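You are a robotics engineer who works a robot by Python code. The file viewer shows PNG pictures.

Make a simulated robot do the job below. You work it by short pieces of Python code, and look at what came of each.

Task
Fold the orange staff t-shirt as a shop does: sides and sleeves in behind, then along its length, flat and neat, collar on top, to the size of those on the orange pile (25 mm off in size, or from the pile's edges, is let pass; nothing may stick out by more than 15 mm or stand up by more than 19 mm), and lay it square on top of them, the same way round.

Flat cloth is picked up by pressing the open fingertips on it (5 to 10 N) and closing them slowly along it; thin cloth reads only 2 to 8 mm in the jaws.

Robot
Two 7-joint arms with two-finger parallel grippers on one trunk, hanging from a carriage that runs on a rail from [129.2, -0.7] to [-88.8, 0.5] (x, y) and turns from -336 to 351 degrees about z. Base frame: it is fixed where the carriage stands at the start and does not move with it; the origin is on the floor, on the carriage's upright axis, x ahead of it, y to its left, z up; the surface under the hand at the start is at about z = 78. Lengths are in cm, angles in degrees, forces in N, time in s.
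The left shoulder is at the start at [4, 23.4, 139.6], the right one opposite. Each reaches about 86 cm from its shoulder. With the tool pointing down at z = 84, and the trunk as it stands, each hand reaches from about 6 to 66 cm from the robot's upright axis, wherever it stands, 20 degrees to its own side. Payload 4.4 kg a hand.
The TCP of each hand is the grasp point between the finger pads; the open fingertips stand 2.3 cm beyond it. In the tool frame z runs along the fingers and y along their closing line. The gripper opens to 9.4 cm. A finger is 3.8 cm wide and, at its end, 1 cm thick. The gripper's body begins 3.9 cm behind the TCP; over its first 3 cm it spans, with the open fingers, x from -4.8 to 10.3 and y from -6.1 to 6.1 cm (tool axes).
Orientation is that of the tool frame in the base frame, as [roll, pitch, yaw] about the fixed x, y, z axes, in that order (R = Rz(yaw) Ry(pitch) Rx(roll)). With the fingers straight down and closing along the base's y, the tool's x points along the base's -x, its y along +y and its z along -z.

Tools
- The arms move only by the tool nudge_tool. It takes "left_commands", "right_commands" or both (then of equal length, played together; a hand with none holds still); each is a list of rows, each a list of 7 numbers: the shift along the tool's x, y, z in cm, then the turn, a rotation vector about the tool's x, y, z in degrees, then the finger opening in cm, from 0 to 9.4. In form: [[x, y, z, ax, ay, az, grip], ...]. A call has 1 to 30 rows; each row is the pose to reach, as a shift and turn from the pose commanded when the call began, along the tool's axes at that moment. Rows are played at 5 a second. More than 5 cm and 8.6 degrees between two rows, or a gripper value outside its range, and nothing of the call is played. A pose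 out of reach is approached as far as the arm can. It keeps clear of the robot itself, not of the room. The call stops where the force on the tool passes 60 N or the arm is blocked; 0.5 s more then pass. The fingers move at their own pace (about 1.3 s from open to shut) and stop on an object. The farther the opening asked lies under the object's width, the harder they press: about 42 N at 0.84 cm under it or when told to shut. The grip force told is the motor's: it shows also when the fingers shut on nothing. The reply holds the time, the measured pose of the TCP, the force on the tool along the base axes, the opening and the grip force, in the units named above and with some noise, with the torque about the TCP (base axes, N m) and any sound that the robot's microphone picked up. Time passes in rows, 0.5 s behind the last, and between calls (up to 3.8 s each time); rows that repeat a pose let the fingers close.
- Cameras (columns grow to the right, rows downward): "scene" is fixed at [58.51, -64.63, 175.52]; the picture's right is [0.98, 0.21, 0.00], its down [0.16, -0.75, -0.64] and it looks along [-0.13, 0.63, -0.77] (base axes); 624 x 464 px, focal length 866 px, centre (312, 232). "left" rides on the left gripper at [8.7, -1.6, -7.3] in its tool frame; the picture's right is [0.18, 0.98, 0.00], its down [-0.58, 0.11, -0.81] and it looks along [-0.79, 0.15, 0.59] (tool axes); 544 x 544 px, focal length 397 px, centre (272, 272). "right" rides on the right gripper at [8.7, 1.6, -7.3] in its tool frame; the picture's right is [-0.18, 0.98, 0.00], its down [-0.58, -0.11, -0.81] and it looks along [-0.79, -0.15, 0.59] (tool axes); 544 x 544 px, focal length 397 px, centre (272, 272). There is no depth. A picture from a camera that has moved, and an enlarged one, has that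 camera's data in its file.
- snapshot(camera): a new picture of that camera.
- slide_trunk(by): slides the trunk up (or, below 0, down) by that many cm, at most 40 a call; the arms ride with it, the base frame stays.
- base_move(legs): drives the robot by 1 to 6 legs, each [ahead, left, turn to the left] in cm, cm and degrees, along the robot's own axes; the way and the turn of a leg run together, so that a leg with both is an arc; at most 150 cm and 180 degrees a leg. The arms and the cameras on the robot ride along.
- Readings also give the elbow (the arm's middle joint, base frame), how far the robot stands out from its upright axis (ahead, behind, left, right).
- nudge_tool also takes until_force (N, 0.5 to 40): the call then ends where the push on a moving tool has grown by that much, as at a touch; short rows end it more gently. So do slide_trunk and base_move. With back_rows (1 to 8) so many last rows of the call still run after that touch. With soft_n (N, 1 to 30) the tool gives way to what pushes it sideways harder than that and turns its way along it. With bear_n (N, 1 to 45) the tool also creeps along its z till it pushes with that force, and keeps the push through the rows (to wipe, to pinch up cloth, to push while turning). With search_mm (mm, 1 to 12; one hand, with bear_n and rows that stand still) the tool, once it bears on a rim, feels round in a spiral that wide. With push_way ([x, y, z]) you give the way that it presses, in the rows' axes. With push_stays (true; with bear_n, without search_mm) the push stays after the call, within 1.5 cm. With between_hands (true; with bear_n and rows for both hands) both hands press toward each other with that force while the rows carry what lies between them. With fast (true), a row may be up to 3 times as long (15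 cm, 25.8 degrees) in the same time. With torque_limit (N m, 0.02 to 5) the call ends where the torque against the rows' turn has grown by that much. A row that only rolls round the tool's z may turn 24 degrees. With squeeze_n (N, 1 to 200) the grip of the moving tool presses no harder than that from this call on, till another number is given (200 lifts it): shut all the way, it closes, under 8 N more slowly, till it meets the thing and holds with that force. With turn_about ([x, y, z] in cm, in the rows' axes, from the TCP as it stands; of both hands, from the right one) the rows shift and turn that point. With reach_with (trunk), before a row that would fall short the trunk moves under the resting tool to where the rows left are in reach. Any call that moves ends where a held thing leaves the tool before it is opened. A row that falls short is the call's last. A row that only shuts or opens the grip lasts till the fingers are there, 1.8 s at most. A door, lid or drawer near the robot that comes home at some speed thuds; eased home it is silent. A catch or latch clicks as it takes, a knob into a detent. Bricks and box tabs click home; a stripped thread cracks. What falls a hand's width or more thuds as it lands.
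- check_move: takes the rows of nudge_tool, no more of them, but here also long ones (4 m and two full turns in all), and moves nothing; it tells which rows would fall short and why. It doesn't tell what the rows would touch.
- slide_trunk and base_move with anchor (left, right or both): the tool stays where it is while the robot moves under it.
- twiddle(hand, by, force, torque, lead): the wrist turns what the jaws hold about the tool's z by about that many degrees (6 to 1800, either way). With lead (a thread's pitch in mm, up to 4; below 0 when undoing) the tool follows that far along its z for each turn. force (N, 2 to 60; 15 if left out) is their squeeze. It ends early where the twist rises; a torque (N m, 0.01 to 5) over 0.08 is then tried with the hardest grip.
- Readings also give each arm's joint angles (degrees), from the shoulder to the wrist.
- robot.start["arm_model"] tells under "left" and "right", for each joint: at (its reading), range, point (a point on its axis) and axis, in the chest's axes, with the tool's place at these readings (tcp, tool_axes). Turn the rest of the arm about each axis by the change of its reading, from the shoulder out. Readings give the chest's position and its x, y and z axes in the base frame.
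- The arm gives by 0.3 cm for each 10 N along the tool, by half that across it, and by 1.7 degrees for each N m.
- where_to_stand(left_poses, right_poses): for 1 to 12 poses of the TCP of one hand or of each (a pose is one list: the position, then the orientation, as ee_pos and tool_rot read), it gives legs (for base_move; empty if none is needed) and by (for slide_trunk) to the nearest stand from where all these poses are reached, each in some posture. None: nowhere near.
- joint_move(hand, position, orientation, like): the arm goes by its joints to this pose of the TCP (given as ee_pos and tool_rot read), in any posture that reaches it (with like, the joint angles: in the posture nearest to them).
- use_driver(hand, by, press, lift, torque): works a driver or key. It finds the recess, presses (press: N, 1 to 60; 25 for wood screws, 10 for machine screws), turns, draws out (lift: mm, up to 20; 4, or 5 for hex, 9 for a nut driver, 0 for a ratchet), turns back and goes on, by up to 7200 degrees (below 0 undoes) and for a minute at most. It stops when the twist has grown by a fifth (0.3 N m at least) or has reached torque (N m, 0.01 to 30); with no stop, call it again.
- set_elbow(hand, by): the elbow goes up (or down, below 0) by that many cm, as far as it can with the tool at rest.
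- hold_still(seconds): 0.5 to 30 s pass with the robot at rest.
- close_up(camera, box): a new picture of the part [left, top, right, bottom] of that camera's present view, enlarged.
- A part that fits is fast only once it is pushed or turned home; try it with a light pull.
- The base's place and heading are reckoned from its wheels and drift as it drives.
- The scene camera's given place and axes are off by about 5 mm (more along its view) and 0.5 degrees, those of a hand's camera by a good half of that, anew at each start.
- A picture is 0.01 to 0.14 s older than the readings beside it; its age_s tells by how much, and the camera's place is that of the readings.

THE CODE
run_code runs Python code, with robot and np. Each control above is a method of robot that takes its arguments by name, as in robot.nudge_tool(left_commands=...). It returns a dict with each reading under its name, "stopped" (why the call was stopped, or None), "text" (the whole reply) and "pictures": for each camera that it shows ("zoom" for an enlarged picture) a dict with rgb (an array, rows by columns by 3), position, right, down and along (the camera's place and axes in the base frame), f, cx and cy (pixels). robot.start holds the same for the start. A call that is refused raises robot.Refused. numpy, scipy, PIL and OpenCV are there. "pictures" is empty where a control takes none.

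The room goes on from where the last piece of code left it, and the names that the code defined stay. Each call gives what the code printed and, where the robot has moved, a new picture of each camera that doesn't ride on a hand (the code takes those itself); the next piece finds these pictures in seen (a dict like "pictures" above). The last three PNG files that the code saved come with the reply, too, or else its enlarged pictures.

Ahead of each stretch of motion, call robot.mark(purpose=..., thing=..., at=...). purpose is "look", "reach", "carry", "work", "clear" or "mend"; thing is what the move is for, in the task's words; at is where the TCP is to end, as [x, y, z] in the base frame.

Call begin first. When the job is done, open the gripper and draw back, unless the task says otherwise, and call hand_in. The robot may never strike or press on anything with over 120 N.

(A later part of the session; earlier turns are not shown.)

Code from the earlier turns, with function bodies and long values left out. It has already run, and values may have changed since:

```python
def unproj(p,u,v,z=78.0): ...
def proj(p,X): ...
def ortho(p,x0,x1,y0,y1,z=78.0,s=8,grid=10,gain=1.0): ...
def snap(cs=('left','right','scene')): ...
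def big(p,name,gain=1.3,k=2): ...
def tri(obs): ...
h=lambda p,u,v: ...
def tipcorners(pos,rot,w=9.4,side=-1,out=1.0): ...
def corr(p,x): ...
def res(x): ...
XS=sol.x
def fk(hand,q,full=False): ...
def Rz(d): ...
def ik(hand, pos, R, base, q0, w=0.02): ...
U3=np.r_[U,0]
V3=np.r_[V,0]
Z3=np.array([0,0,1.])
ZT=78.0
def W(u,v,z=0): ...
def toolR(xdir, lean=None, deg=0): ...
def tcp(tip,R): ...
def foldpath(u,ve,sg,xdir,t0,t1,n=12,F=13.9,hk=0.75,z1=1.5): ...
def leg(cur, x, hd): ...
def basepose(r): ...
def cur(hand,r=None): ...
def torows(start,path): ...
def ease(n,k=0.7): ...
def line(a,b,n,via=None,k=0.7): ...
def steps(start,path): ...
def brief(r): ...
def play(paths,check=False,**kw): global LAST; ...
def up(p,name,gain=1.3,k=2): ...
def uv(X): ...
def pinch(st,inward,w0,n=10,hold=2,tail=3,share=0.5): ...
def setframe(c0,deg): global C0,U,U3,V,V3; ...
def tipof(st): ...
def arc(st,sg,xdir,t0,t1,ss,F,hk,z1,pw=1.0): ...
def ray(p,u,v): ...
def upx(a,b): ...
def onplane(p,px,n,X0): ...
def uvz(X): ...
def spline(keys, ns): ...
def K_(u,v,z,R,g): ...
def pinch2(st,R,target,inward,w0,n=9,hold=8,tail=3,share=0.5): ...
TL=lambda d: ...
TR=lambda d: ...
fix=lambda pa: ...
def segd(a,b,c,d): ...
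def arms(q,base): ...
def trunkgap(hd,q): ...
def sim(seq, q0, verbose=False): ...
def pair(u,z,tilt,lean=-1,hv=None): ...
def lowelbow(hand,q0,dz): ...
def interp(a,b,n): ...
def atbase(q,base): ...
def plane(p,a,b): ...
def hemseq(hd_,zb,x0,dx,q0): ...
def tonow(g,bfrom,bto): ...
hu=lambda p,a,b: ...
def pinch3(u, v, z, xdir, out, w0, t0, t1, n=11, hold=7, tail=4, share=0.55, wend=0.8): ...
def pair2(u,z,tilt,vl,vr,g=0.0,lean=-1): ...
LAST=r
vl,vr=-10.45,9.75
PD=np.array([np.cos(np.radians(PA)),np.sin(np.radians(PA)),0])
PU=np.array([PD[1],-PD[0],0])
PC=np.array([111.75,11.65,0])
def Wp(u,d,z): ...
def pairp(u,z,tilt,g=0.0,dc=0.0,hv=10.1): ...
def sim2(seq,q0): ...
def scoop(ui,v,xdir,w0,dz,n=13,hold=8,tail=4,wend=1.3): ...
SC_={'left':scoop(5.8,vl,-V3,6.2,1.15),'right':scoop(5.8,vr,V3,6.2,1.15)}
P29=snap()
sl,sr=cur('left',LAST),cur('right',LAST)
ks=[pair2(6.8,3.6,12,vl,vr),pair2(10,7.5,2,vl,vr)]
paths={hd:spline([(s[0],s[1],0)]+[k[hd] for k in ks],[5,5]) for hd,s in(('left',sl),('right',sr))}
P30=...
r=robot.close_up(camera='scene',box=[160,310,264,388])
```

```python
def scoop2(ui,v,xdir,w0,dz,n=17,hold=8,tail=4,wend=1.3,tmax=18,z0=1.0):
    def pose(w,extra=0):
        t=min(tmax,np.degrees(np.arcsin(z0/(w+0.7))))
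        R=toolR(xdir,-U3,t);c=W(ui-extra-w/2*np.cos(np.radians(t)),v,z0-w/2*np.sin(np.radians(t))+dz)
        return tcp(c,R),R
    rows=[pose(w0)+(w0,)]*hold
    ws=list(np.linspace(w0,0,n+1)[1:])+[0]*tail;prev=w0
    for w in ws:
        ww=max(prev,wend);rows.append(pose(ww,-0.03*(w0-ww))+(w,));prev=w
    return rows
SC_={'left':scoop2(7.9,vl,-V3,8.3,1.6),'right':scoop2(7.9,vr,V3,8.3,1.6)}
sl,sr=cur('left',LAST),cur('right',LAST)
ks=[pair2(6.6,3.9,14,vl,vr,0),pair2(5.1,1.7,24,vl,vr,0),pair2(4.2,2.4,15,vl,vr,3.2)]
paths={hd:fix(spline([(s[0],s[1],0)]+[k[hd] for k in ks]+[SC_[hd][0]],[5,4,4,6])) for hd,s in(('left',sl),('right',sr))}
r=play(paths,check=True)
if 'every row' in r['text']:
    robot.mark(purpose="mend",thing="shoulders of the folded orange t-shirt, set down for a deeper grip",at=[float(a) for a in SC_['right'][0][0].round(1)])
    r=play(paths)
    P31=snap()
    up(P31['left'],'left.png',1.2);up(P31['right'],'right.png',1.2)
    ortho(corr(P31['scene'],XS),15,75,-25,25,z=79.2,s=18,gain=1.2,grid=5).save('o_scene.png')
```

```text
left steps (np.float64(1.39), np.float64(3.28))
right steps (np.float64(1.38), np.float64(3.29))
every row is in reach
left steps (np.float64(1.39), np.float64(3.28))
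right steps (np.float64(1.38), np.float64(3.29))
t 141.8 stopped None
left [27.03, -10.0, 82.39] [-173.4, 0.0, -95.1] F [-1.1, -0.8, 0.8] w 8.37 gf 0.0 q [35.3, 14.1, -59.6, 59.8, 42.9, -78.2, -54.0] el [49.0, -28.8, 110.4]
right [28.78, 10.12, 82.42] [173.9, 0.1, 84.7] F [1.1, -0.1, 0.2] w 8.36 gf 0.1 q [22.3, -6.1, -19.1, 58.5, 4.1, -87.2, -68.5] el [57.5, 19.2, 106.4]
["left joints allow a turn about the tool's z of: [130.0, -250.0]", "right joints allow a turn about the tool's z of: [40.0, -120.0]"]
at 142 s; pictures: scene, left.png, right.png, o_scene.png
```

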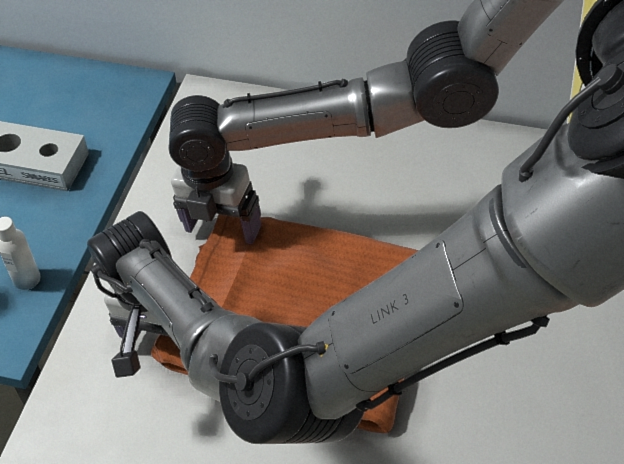

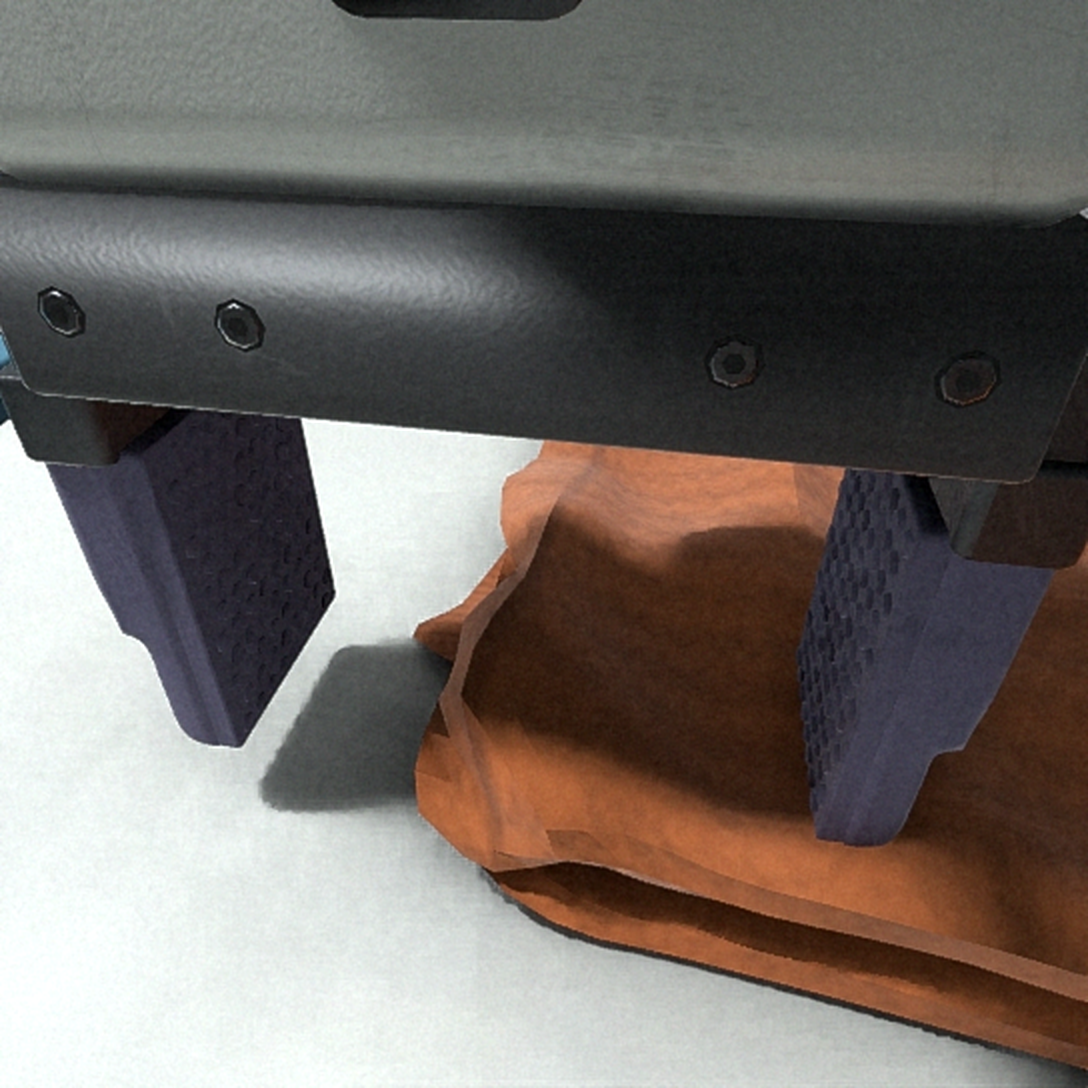

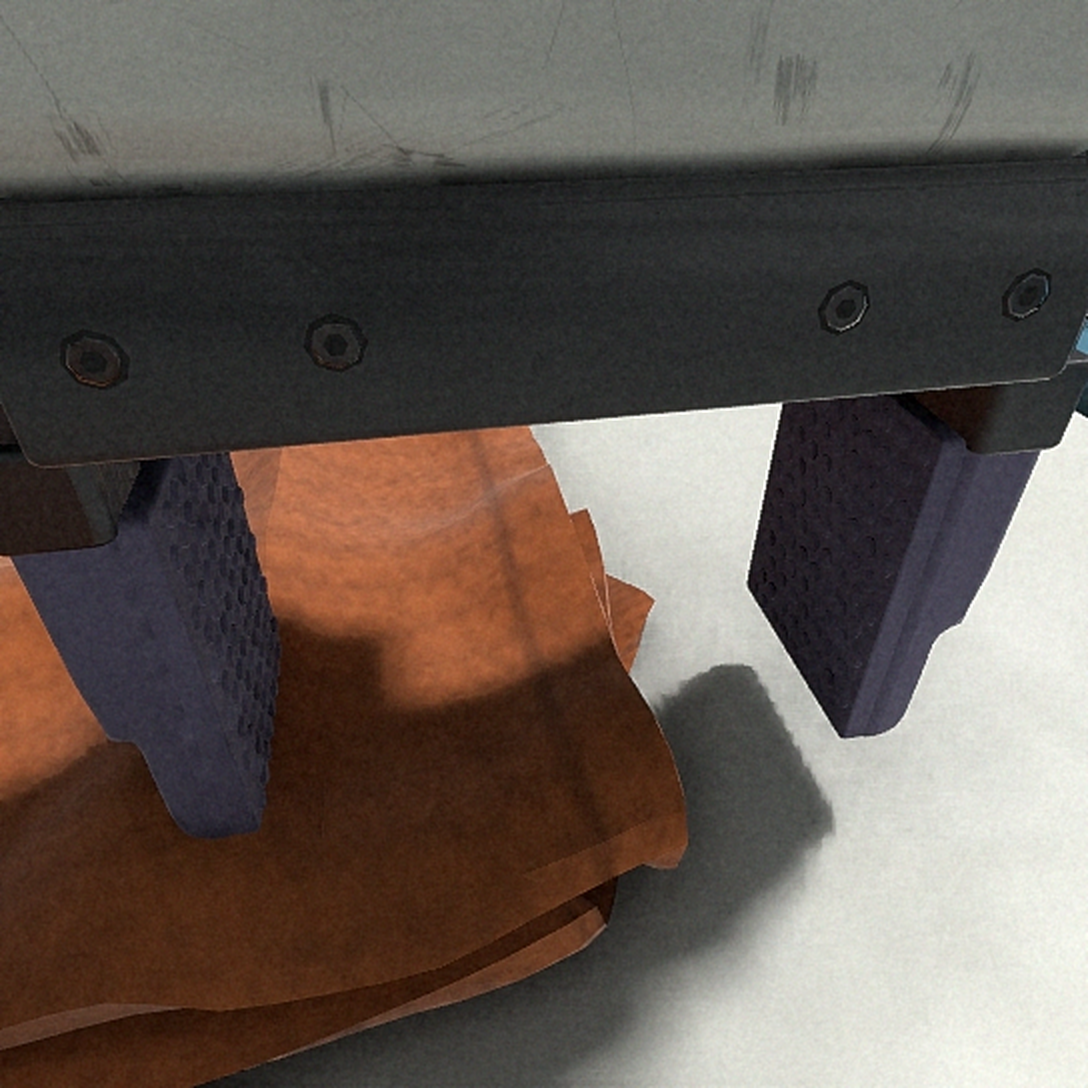

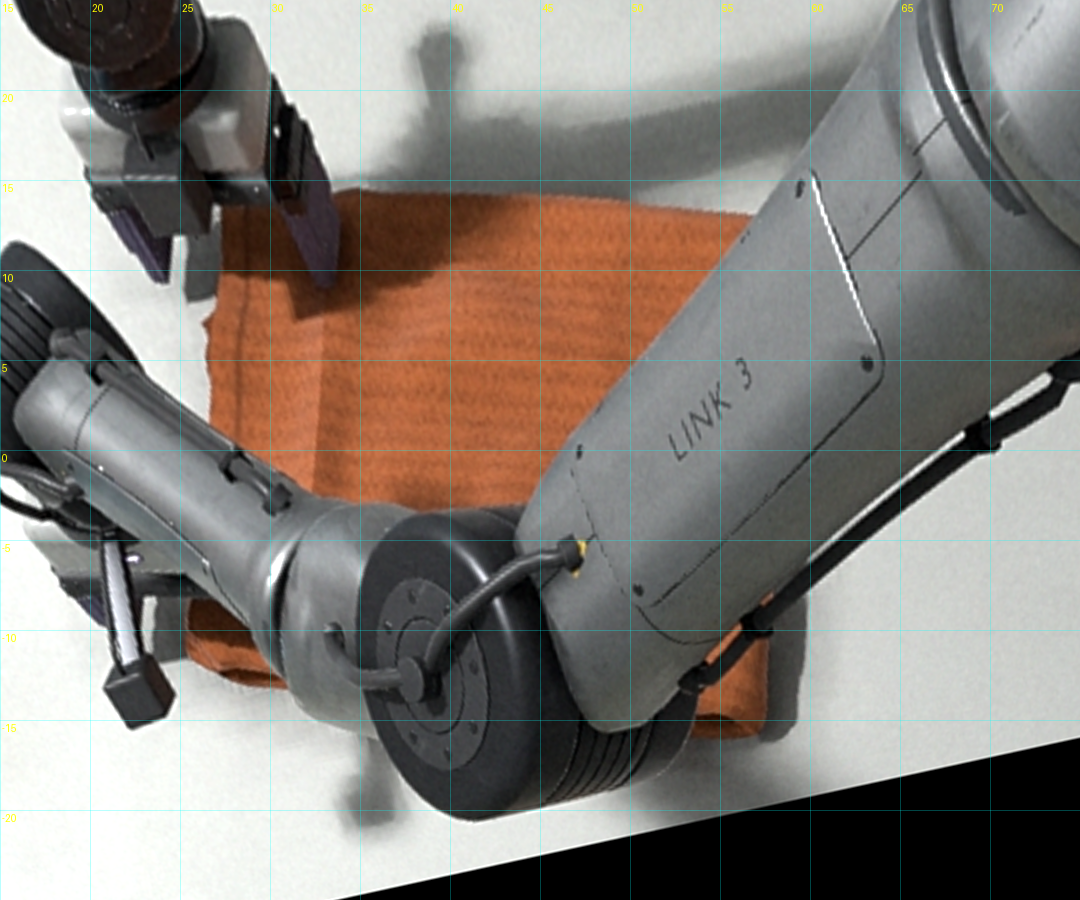

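```python
pl_,pr_=P31['left'],P31['right']
for nm,p,a,z in[('tip-',pl_,(413,636),78.4),('hem- at grip',pl_,(440,705),80.2),('hem- corner',pl_,(417,790),79.8),('hem- corner2',pl_,(490,868),79.6),('side- low',pl_,(495,882),78.5),('side- low',pl_,(590,938),78.3),('side- low',pl_,(1000,1045),78.3),('side- top',pl_,(1000,980),79.8),
                ('tip+',pr_,(654,600),78.4),('sh+ corner',pr_,(605,925),78.9),('hem+ at grip',pr_,(625,675),79.9),('hem+ corner',pr_,(685,850),79.9),('flap+',pr_,(588,510),79.2),('side+ low',pr_,(280,1055),78.3),('side+ top',pr_,(215,1010),80)]:
    print(nm,uv(unproj(p,*upx(*a),z)))
r=robot.close_up(camera='scene',box=[140,320,244,398]);big(r['pictures']['zoom'],'z3.png',1.4)
```

```text
tip- [ 0.95 -8.08]
hem- at grip [  2.36 -11.15]
hem- corner [  2.41 -12.44]
hem- corner2 [  3.71 -13.25]
side- low [  3.76 -12.81]
side- low [  5.3  -13.19]
side- low [ 11.14 -13.3 ]
side- top [ 10.49 -13.24]
tip+ [0.77 6.12]
sh+ corner [ 3.57 12.95]
hem+ at grip [2.26 9.41]
hem+ corner [ 2.34 12.72]
flap+ [1.54 3.51]
side+ low [ 8.23 13.31]
side+ top [ 8.5  13.38]
at 142 s; pictures: z3.png
```

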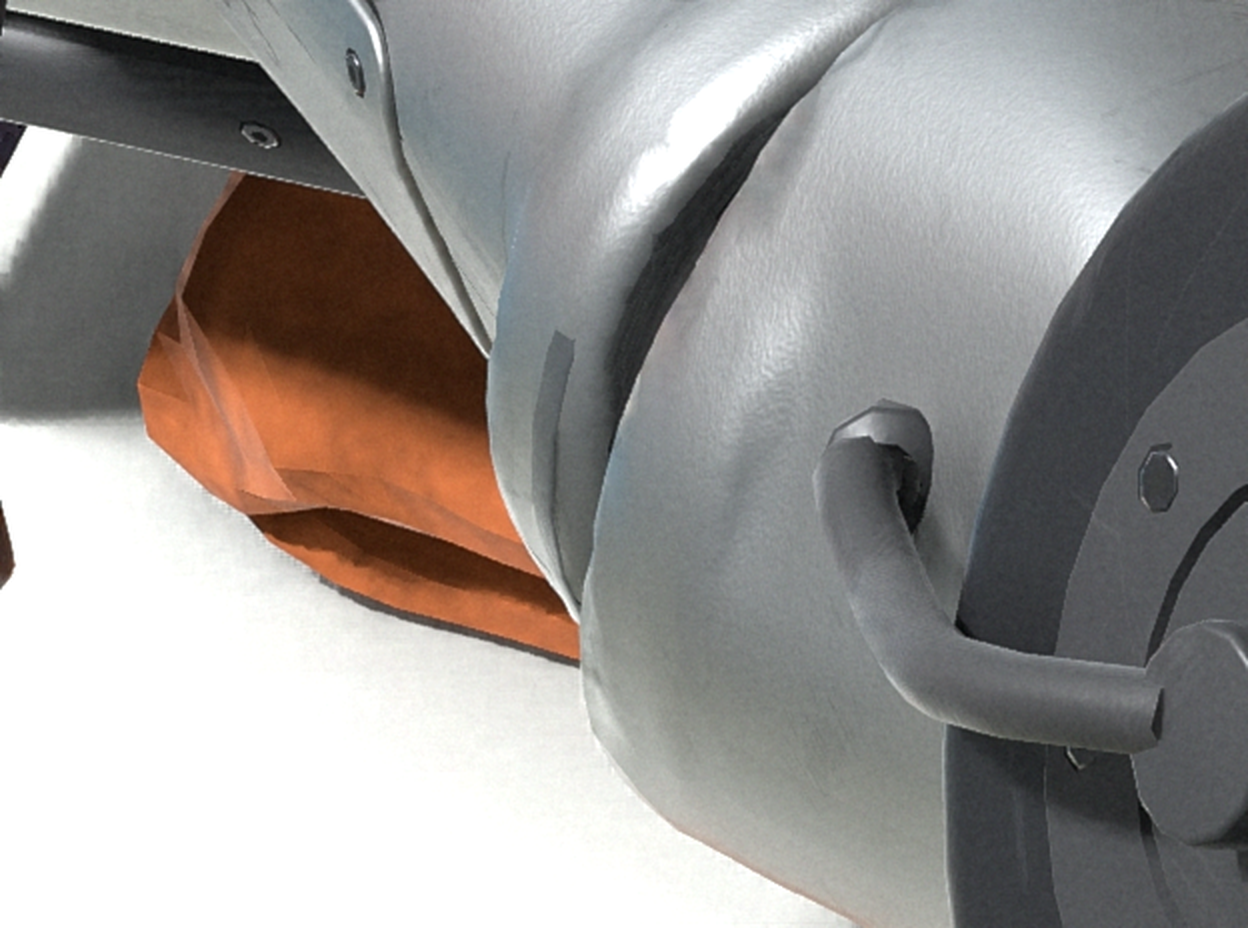

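```python
SC_={'left':scoop2(8.3,vl,-V3,8.3,1.55,hold=8,tail=4,n=17),'right':scoop2(8.3,vr,V3,8.3,1.55,hold=8,tail=4,n=17)}
r=play(SC_,check=True)
if 'every row' in r['text']:
    robot.mark(purpose="reach",thing="shoulders of the folded orange t-shirt",at=[float(a) for a in (SC_['right'][-1][0]-Z3*1.55).round(1)])
    r=play(SC_,bear_n=7)
    P32=snap()
    up(P32['left'],'left.png',1.3);up(P32['right'],'right.png',1.3)
    print(uvz(tipof(cur('left',LAST))),uvz(tipof(cur('right',LAST))))
```

```text
left steps (np.float64(0.35), np.float64(2.01))
right steps (np.float64(0.4), np.float64(2.01))
every row is in reach
left steps (np.float64(0.35), np.float64(2.01))
right steps (np.float64(0.4), np.float64(2.01))
t 153.2 stopped None
left [30.49, -10.31, 81.15] [-162.1, 0.3, -95.1] F [-4.5, 0.6, 6.1] w 0.88 gf 22.2 q [34.2, 12.6, -59.0, 56.1, 48.2, -84.9, -56.8] el [49.5, -27.9, 109.8]
right [32.28, 9.68, 81.27] [162.1, 0.0, 84.9] F [1.0, -1.8, 7.8] w 1.01 gf 36.0 q [22.5, -7.0, -18.2, 54.3, 7.1, -94.7, -69.3] el [57.4, 18.7, 106.6]
["left joints allow a turn about the tool's z of: [120.0, -250.0]", "right joints allow a turn about the tool's z of: [40.0, -120.0]"]
[  7.75 -10.41   0.96] [7.76 9.64 1.08]
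at 153 s; pictures: scene, left.png, right.png
```

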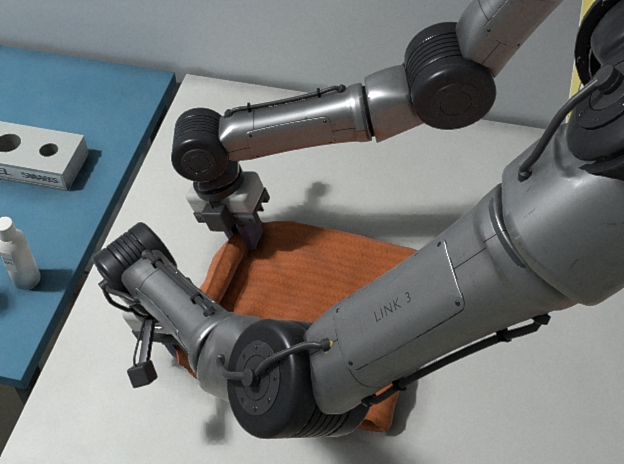

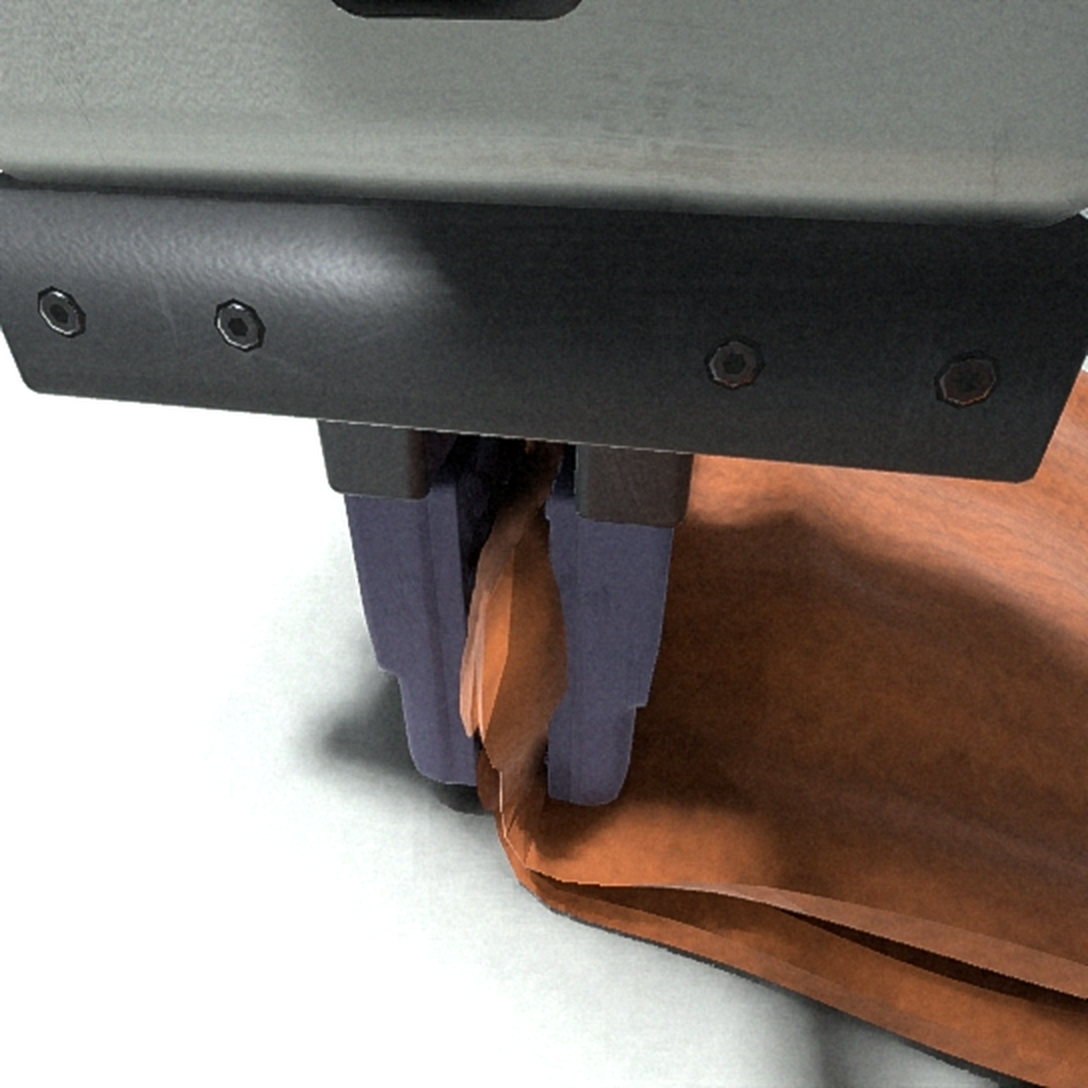

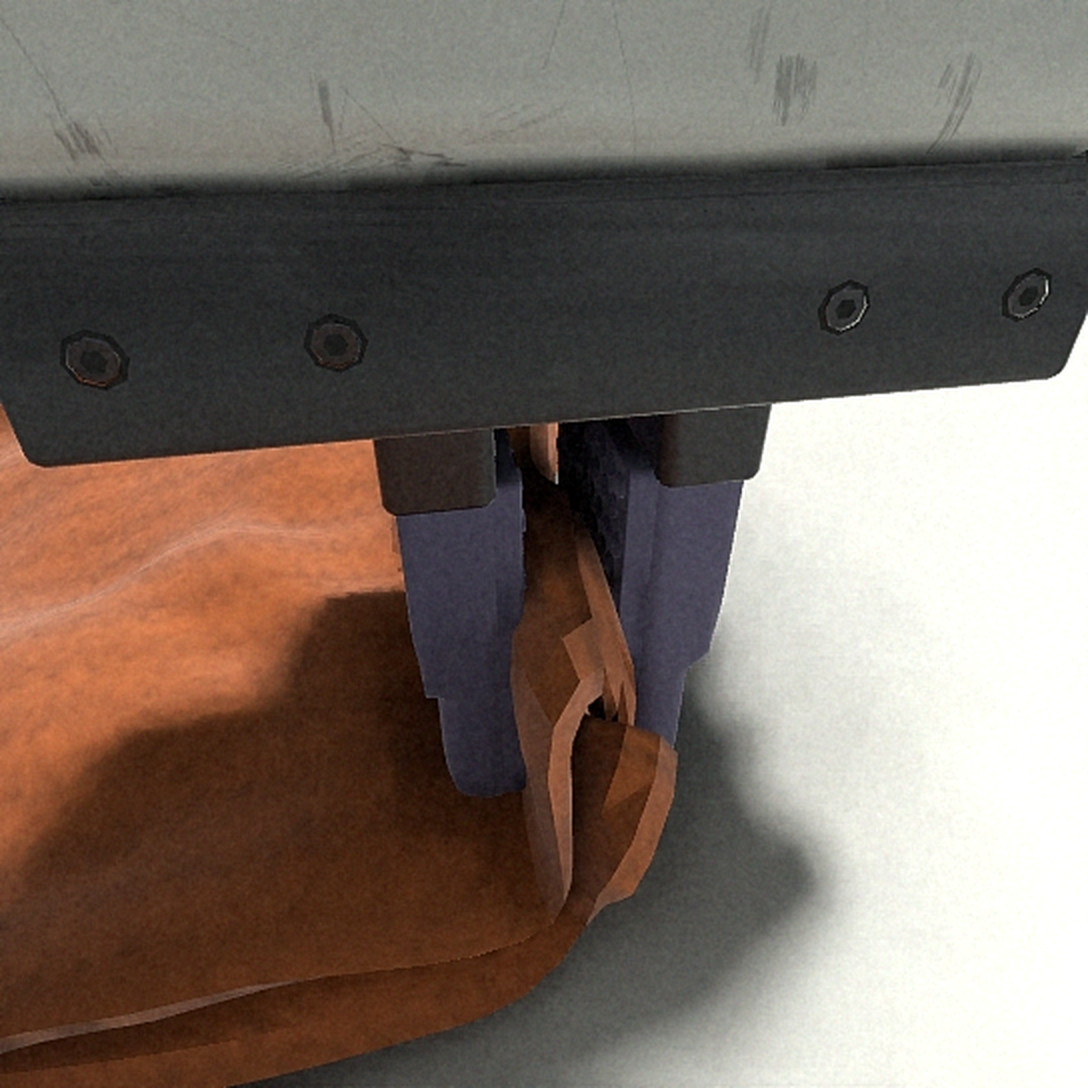

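```python
sl,sr=cur('left',LAST),cur('right',LAST)
vl,vr=-10.45,9.7
ks=[pair2(9.6,4.4,10,vl,vr),pair2(13,9,0,vl,vr),pair2(18,14.5,-8,vl,vr)]
paths={hd:spline([(s[0],s[1],0)]+[k[hd] for k in ks],[5,4,6]) for hd,s in(('left',sl),('right',sr))}
r=play(paths,check=True)
if 'every row' in r['text']:
    robot.mark(purpose="carry",thing="folded orange t-shirt",at=[float(a) for a in ks[-1]['right'][0].round(1)])
    r=play(paths)
    P33=snap()
    up(P33['left'],'left.png',1.3);up(P33['right'],'right.png',1.3)
```

```text
left steps (np.float64(1.68), np.float64(2.76))
right steps (np.float64(1.68), np.float64(2.76))
every row is in reach
left steps (np.float64(1.68), np.float64(2.76))
right steps (np.float64(1.68), np.float64(2.76))
t 156.8 stopped None
left [42.01, -11.33, 94.49] [172.1, -0.5, -94.9] F [-0.5, 0.1, -0.7] w 0.78 gf 17.3 q [20.9, 33.3, -61.1, 117.2, 27.0, -93.3, -27.2] el [57.9, -41.1, 109.5]
right [43.78, 8.77, 94.59] [-172.1, -0.1, 85.0] F [1.0, -2.4, -0.9] w 0.94 gf 32.3 q [-4.3, 0.1, -28.6, 114.6, -6.2, -103.8, -61.6] el [74.6, 21.8, 102.0]
["left joints allow a turn about the tool's z of: [200.0, -190.0]", "right joints allow a turn about the tool's z of: [30.0, -210.0]"]
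at 157 s; pictures: scene, left.png, right.png
```

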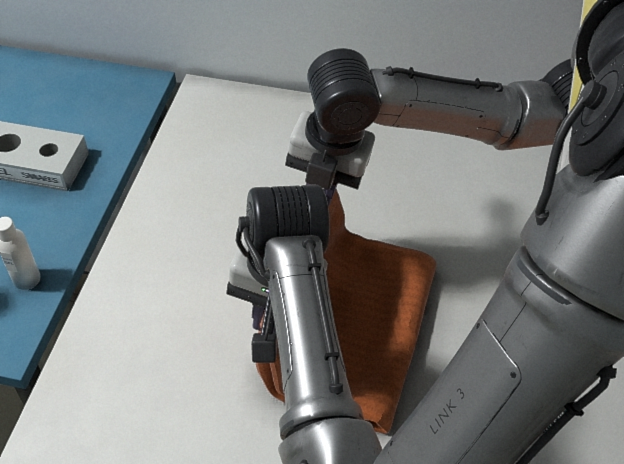

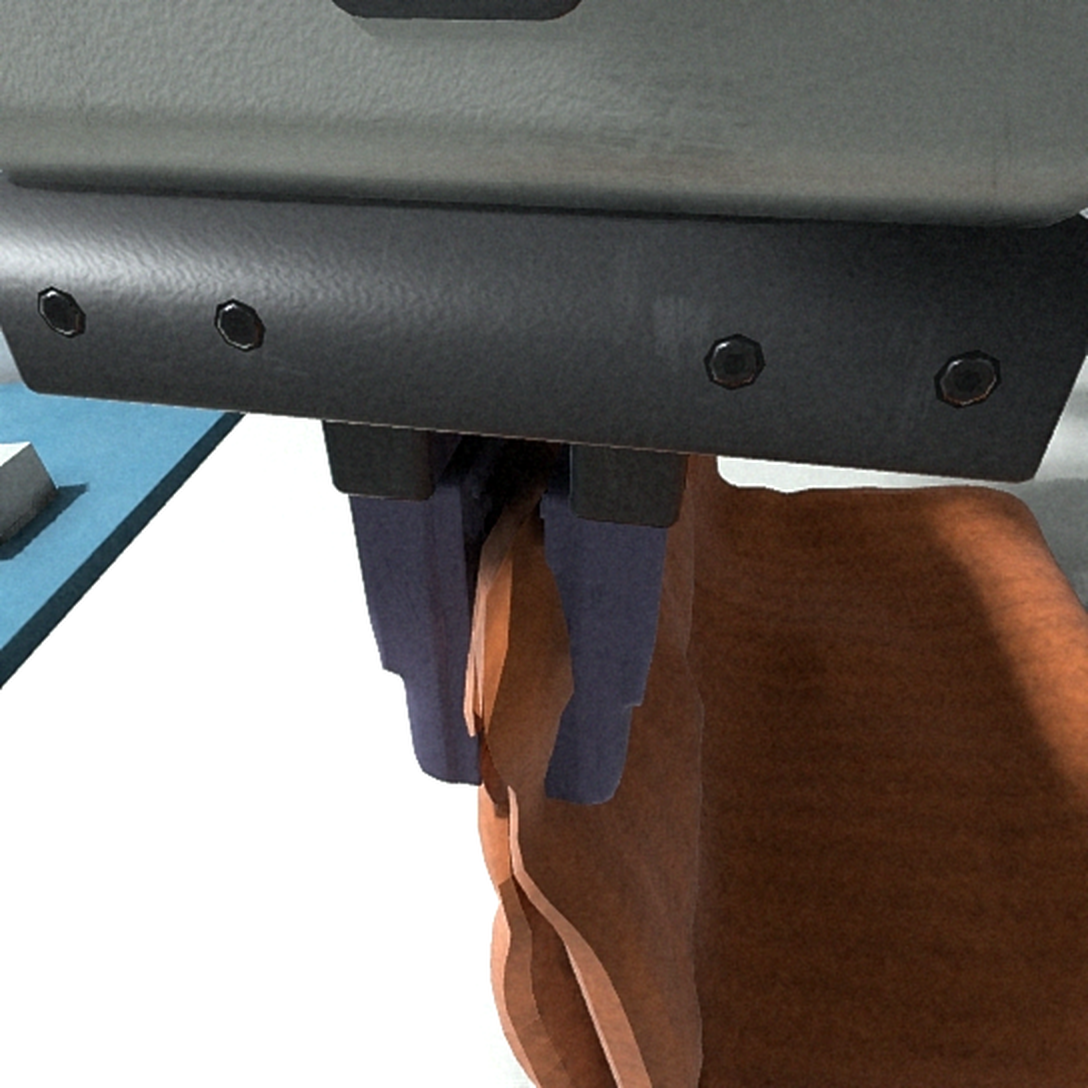

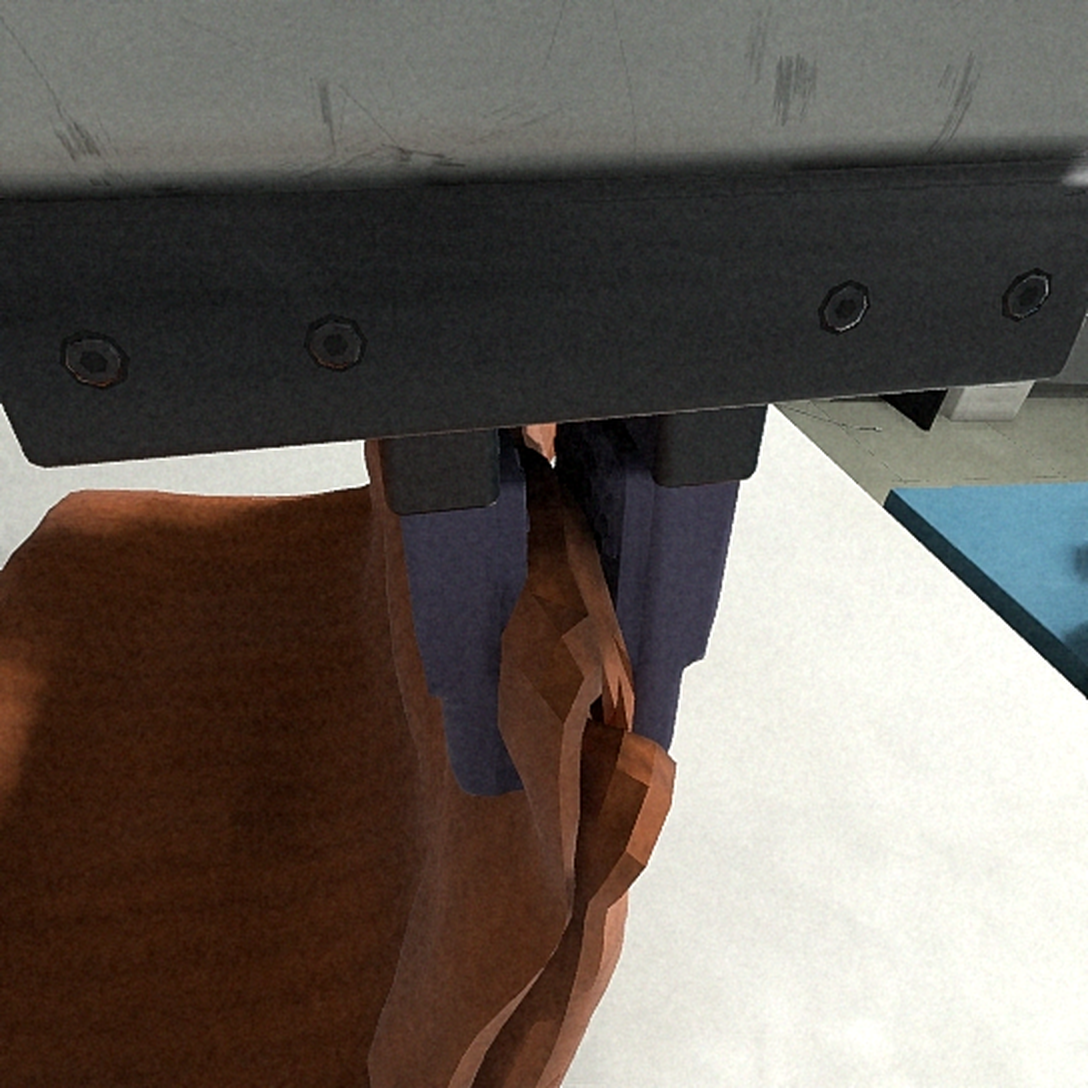

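```python
robot.mark(purpose="carry",thing="folded orange t-shirt",at=[43.8,8.8,114.6])
r=robot.slide_trunk(by=20,until_force=25);LAST=r;brief(r)
r=robot.set_elbow(hand='left',by=-6);LAST=r;brief(r)
print([l for l in r['text'].split('\n') if l.startswith(('stands','trunk','chest p','robot x'))])
P34=snap()
up(P34['left'],'left.png',1.3);up(P34['right'],'right.png',1.3)
```

```text
t 170.1 stopped None
left [42.05, -11.28, 114.45] [172.2, -0.5, -94.9] F [-0.3, 0.4, -1.1] w 0.78 gf 17.4 q [21.1, 33.3, -61.3, 117.5, 27.2, -93.4, -26.9] el [57.8, -41.1, 129.4]
right [43.79, 8.81, 114.48] [-172.1, -0.1, 85.0] F [-0.8, -1.7, -2.0] w 0.94 gf 31.8 q [-4.3, 0.1, -28.6, 114.7, -6.2, -104.0, -61.7] el [74.6, 21.8, 121.8]
t 171.5 stopped None
left [42.0, -11.33, 114.46] [171.9, -0.5, -95.0] F [0.0, 2.6, -0.1] w 0.78 gf 17.5 q [2.3, 18.3, -35.8, 117.1, 11.2, -101.4, -51.4] el [67.5, -33.4, 123.7]
right [43.8, 8.81, 114.48] [-172.1, -0.1, 85.0] F [0.0, -1.9, -3.3] w 0.94 gf 32.4 q [-4.4, 0.1, -28.6, 114.4, -6.2, -103.5, -61.6] el [74.7, 21.8, 122.1]
['trunk travel left (down, up): [-73.3, 3.7]', 'robot x, y, heading: [77.29, -0.77, 177.2]', 'stands out: [39.0, 9.0, 41.0, 30.0]', 'chest position: [77.31, -0.39, 159.66]']
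at 172 s; pictures: scene, left.png, right.png
```

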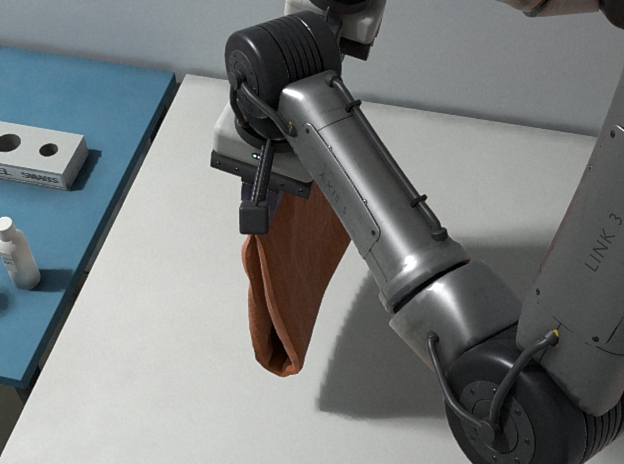

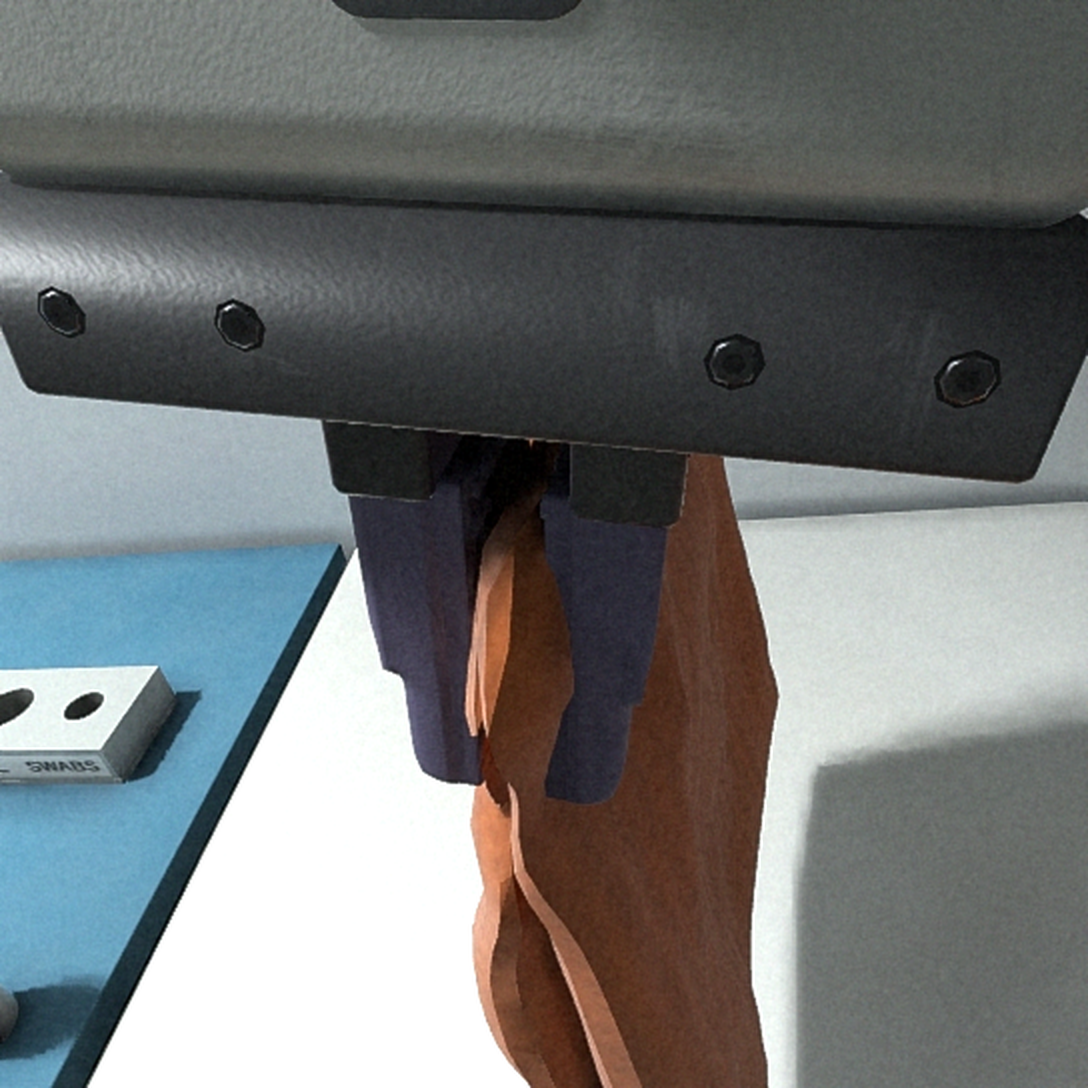

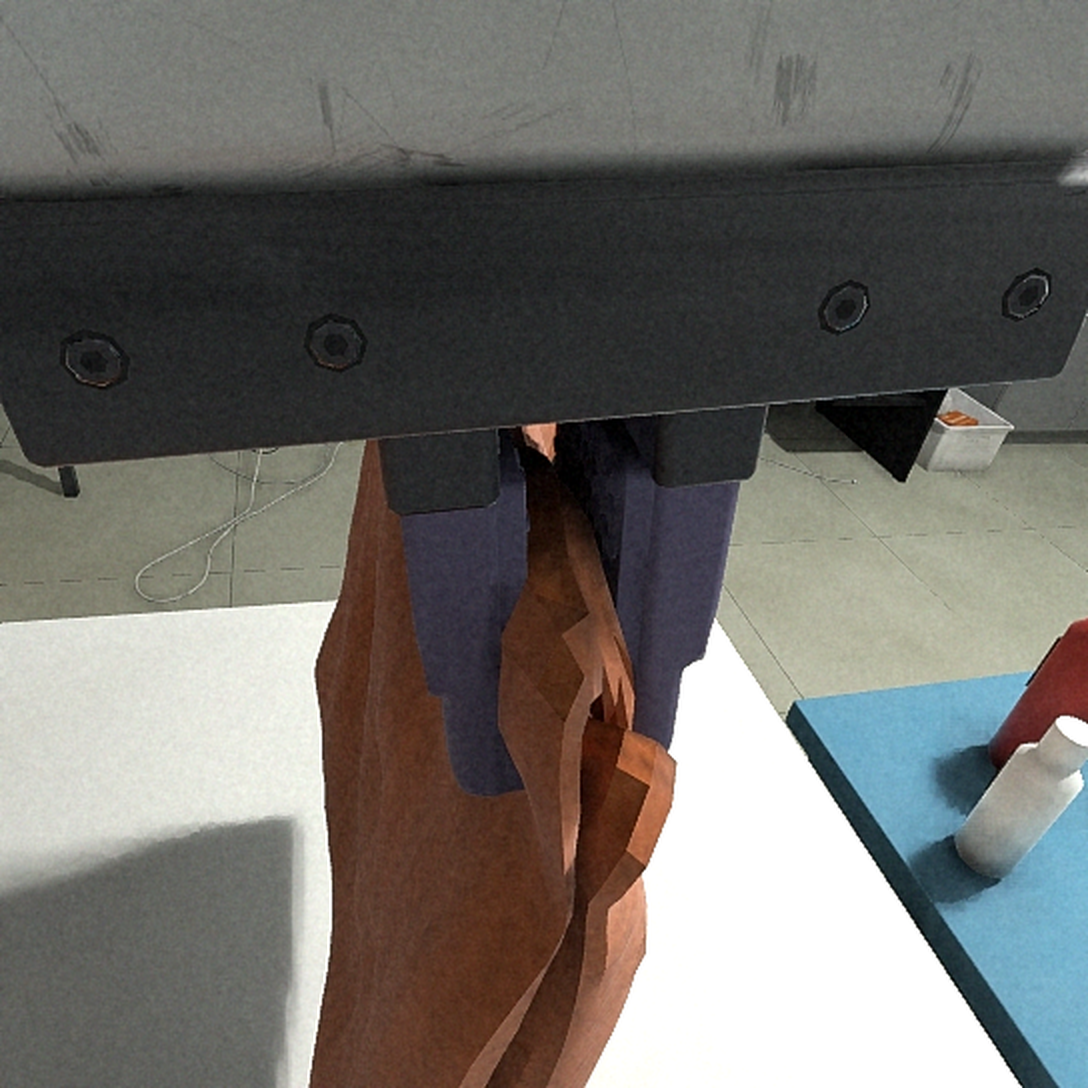

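```python
q=corr(P34['scene'],XS)
print('near bottom',uvz(onplane(q,(285,376),V3,W(0,-13.6))),'tips',uvz(tipof(cur('left',LAST))),uvz(tipof(cur('right',LAST))))
B=basepose(LAST);L=leg(B,110.3,B[2]+107.6);print(B,L)
robot.mark(purpose="carry",thing="folded orange t-shirt, to the orange pile",at=[111.5,-35.3,114.5])
r=robot.base_move(legs=[L],until_force=25);LAST=r;brief(r);print(basepose(r))
P35=snap()
up(P35['left'],'left.png',1.3);up(P35['right'],'right.png',1.3)
def pdz(X):
    X=np.array(X);return np.array([(X-PC)@PU,(X-PC)@PD,X[2]-ZT]).round(2)
print(pdz(tipof(cur('left',LAST))),pdz(tipof(cur('right',LAST))))
```

```text
near bottom [ 21.1 -13.6   8.2] tips [ 18.28 -10.44  34.18] [18.29  9.81 34.2 ]
(77.31, -0.39, np.float64(176.8068208145948)) [-24.199019367829596, 29.800199311313058, 107.59999999999997]
t 187.2 stopped None
left [130.51, -31.14, 114.47] [171.8, -0.6, 11.8] F [-0.6, -0.4, -1.2] w 0.77 gf 17.1 q [2.3, 18.4, -35.9, 117.2, 11.2, -101.3, -51.3] el [144.2, -0.3, 123.7]
right [110.78, -35.32, 114.54] [-172.0, 0.0, -168.0] F [2.6, 2.4, 0.4] w 0.9 gf 30.9 q [-4.4, 0.1, -28.6, 114.5, -6.2, -103.5, -61.6] el [89.3, -9.6, 122.1]
['cut short: leg 1']
(109.76, -0.57, np.float64(-76.22501758358092))
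[46.24  8.67 34.19] [ 45.87 -11.52  34.26]
at 188 s; pictures: scene, left.png, right.png
```

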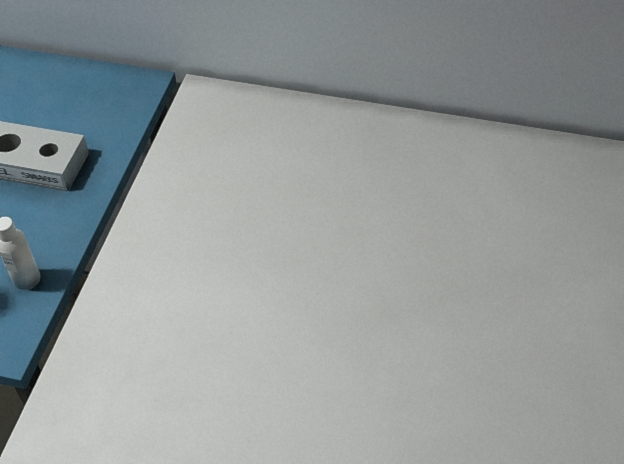

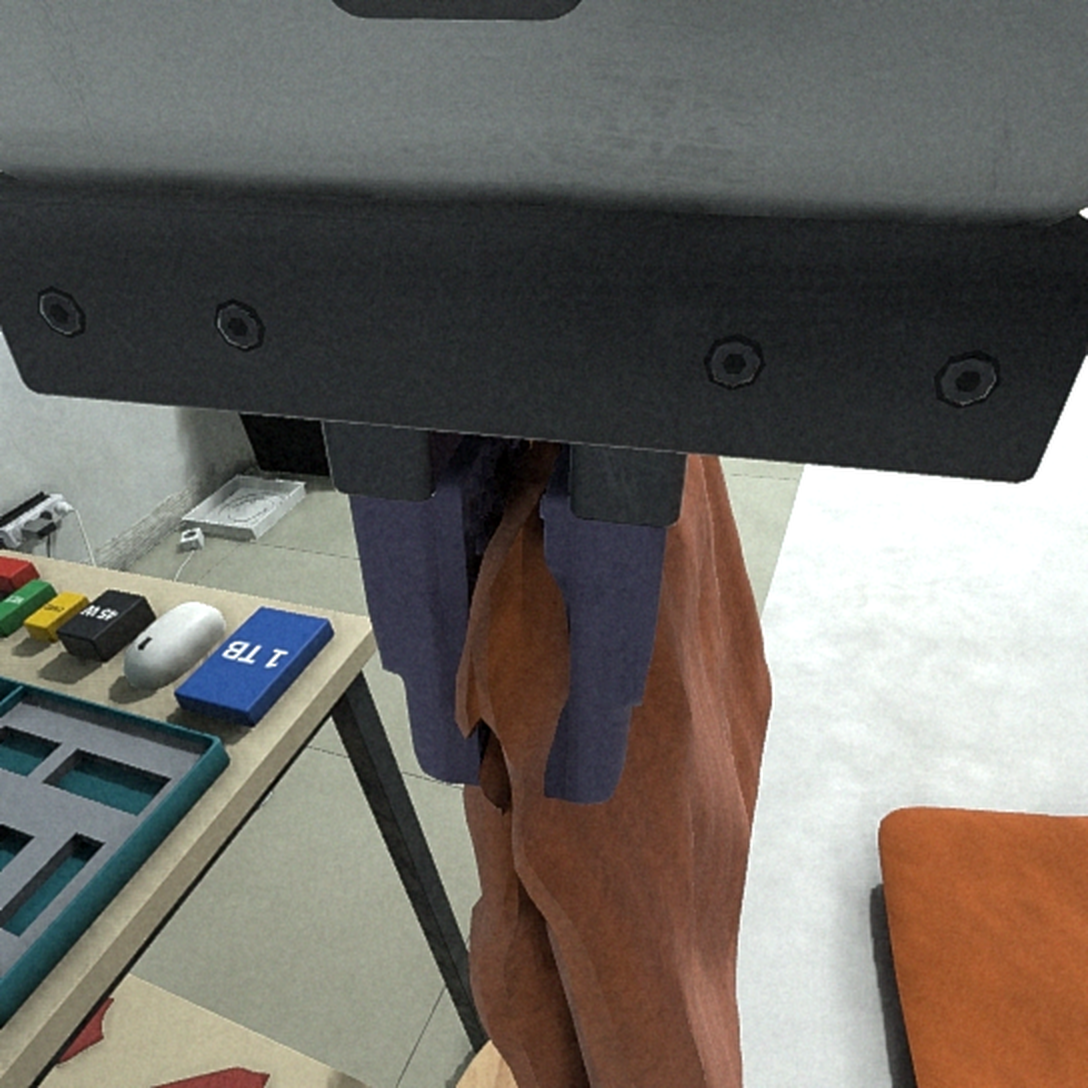

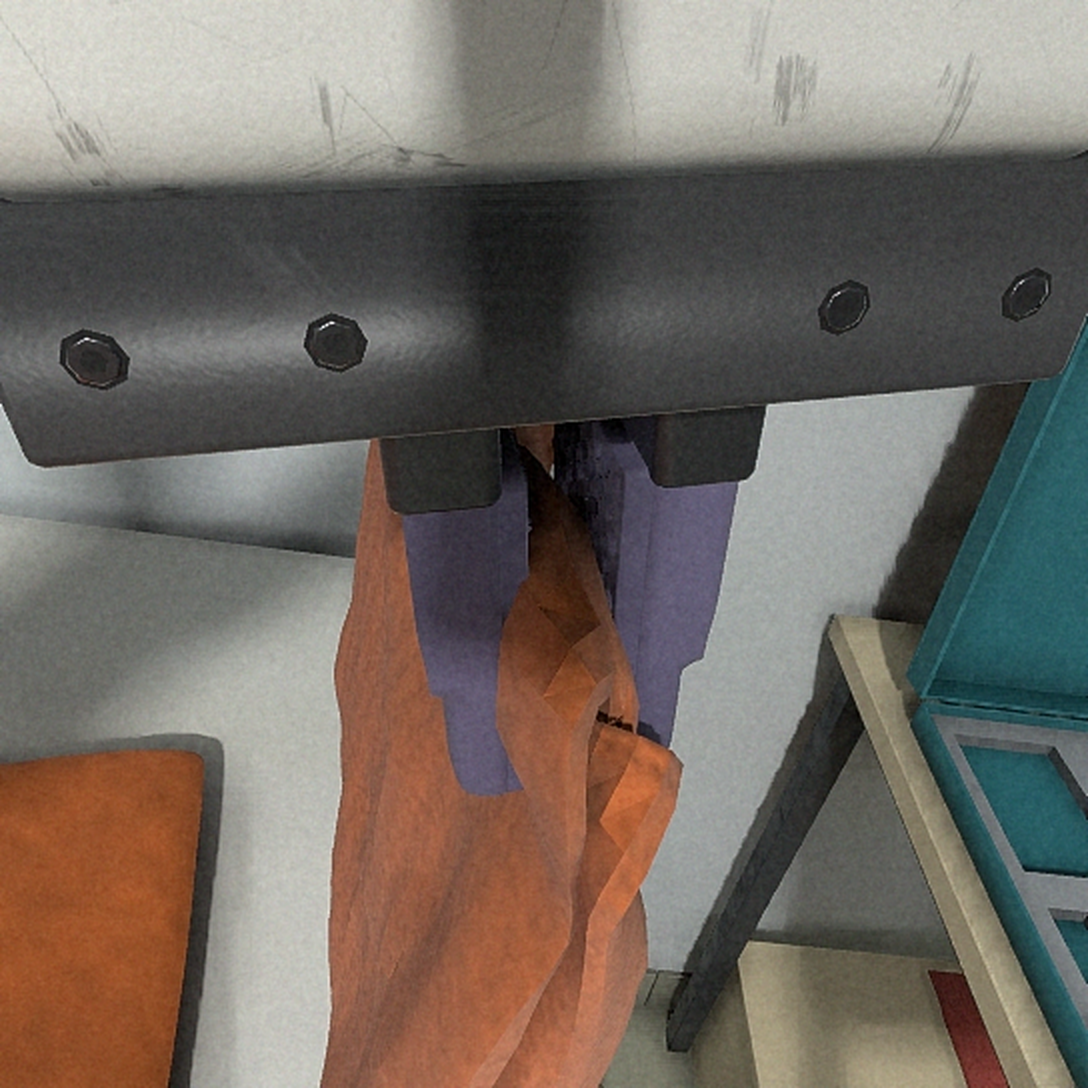

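```python
pl_,pr_=P35['left'],P35['right']
for nm,p,a,z in[('L bottom',pl_,(878,850),81.2),('L bottom',pl_,(893,970),81.2),('L bottom',pl_,(912,1085),81.2),('L far side',pl_,(920,807),81.8),('L far side',pl_,(1080,817),81.8),
                ('R bottom',pr_,(203,775),81.2),('R bottom',pr_,(190,920),81.2),('R bottom',pr_,(170,1085),81.2),('R far side',pr_,(160,750),81.8),('R far side',pr_,(5,765),81.8),
                ('table end',pr_,(0,515),78),('table end',pr_,(350,557),78),('table front',pl_,(803,467),78),('table front',pl_,(765,610),78)]:
    X=unproj(p,*upx(*a),z);print(nm,pdz(X),X.round(1))
def pairp(u,z,tilt,g=0.0,dc=0.0,hv=10.1):
    out={}
    for hd,sg in(('left',1),('right',-1)):
        R=toolR(sg*PD,-PU,tilt);out[hd]=(tcp(Wp(u,dc+sg*hv,z),R),R,g)
    return out
sl,sr=cur('left',LAST),cur('right',LAST)
ks=[pairp(36,32,8),pairp(28,25,12),pairp(17,15,24),pairp(8.3,7.2,42),pairp(-3,6.5,0)]
r=play({hd:spline([(s[0],s[1],0)]+[k[hd] for k in ks],[5,5,5,6,8]) for hd,s in(('left',sl),('right',sr))},check=True)
```

```text
L bottom [35.37 -9.77  3.2 ] [110.2 -25.   81.2]
L bottom [35.74 -3.36  3.2 ] [116.5 -23.9  81.2]
L bottom [35.82  1.5   3.2 ] [121.3 -22.9  81.2]
L far side [ 32.86 -12.21   3.8 ] [107.2 -23.1  81.8]
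L far side [ 25.04 -12.06   3.8 ] [105.6 -15.5  81.8]
R bottom [34.58 12.67  3.2 ] [131.9 -19.2  81.2]
R bottom [35.1   3.66  3.2 ] [123.2 -21.7  81.2]
R bottom [35.33 -3.78  3.2 ] [116.  -23.6  81.2]
R far side [32.07 14.26  3.8 ] [132.9 -16.4  81.8]
R far side [24.08 13.91  3.8 ] [130.7  -8.7  81.8]
table end [13.8  45.04  0.  ] [158.7   8.3  78. ]
table end [43.26 38.34  0.  ] [158.8 -21.9  78. ]
table front [ 34.87 -55.54   0.  ] [ 65.5 -34.8  78. ]
table front [ 39.86 -33.3    0.  ] [ 88.3 -34.7  78. ]
left steps (np.float64(3.33), np.float64(7.71))
right steps (np.float64(3.33), np.float64(7.71))
every row is in reach
at 192 s; pictures: scene
```

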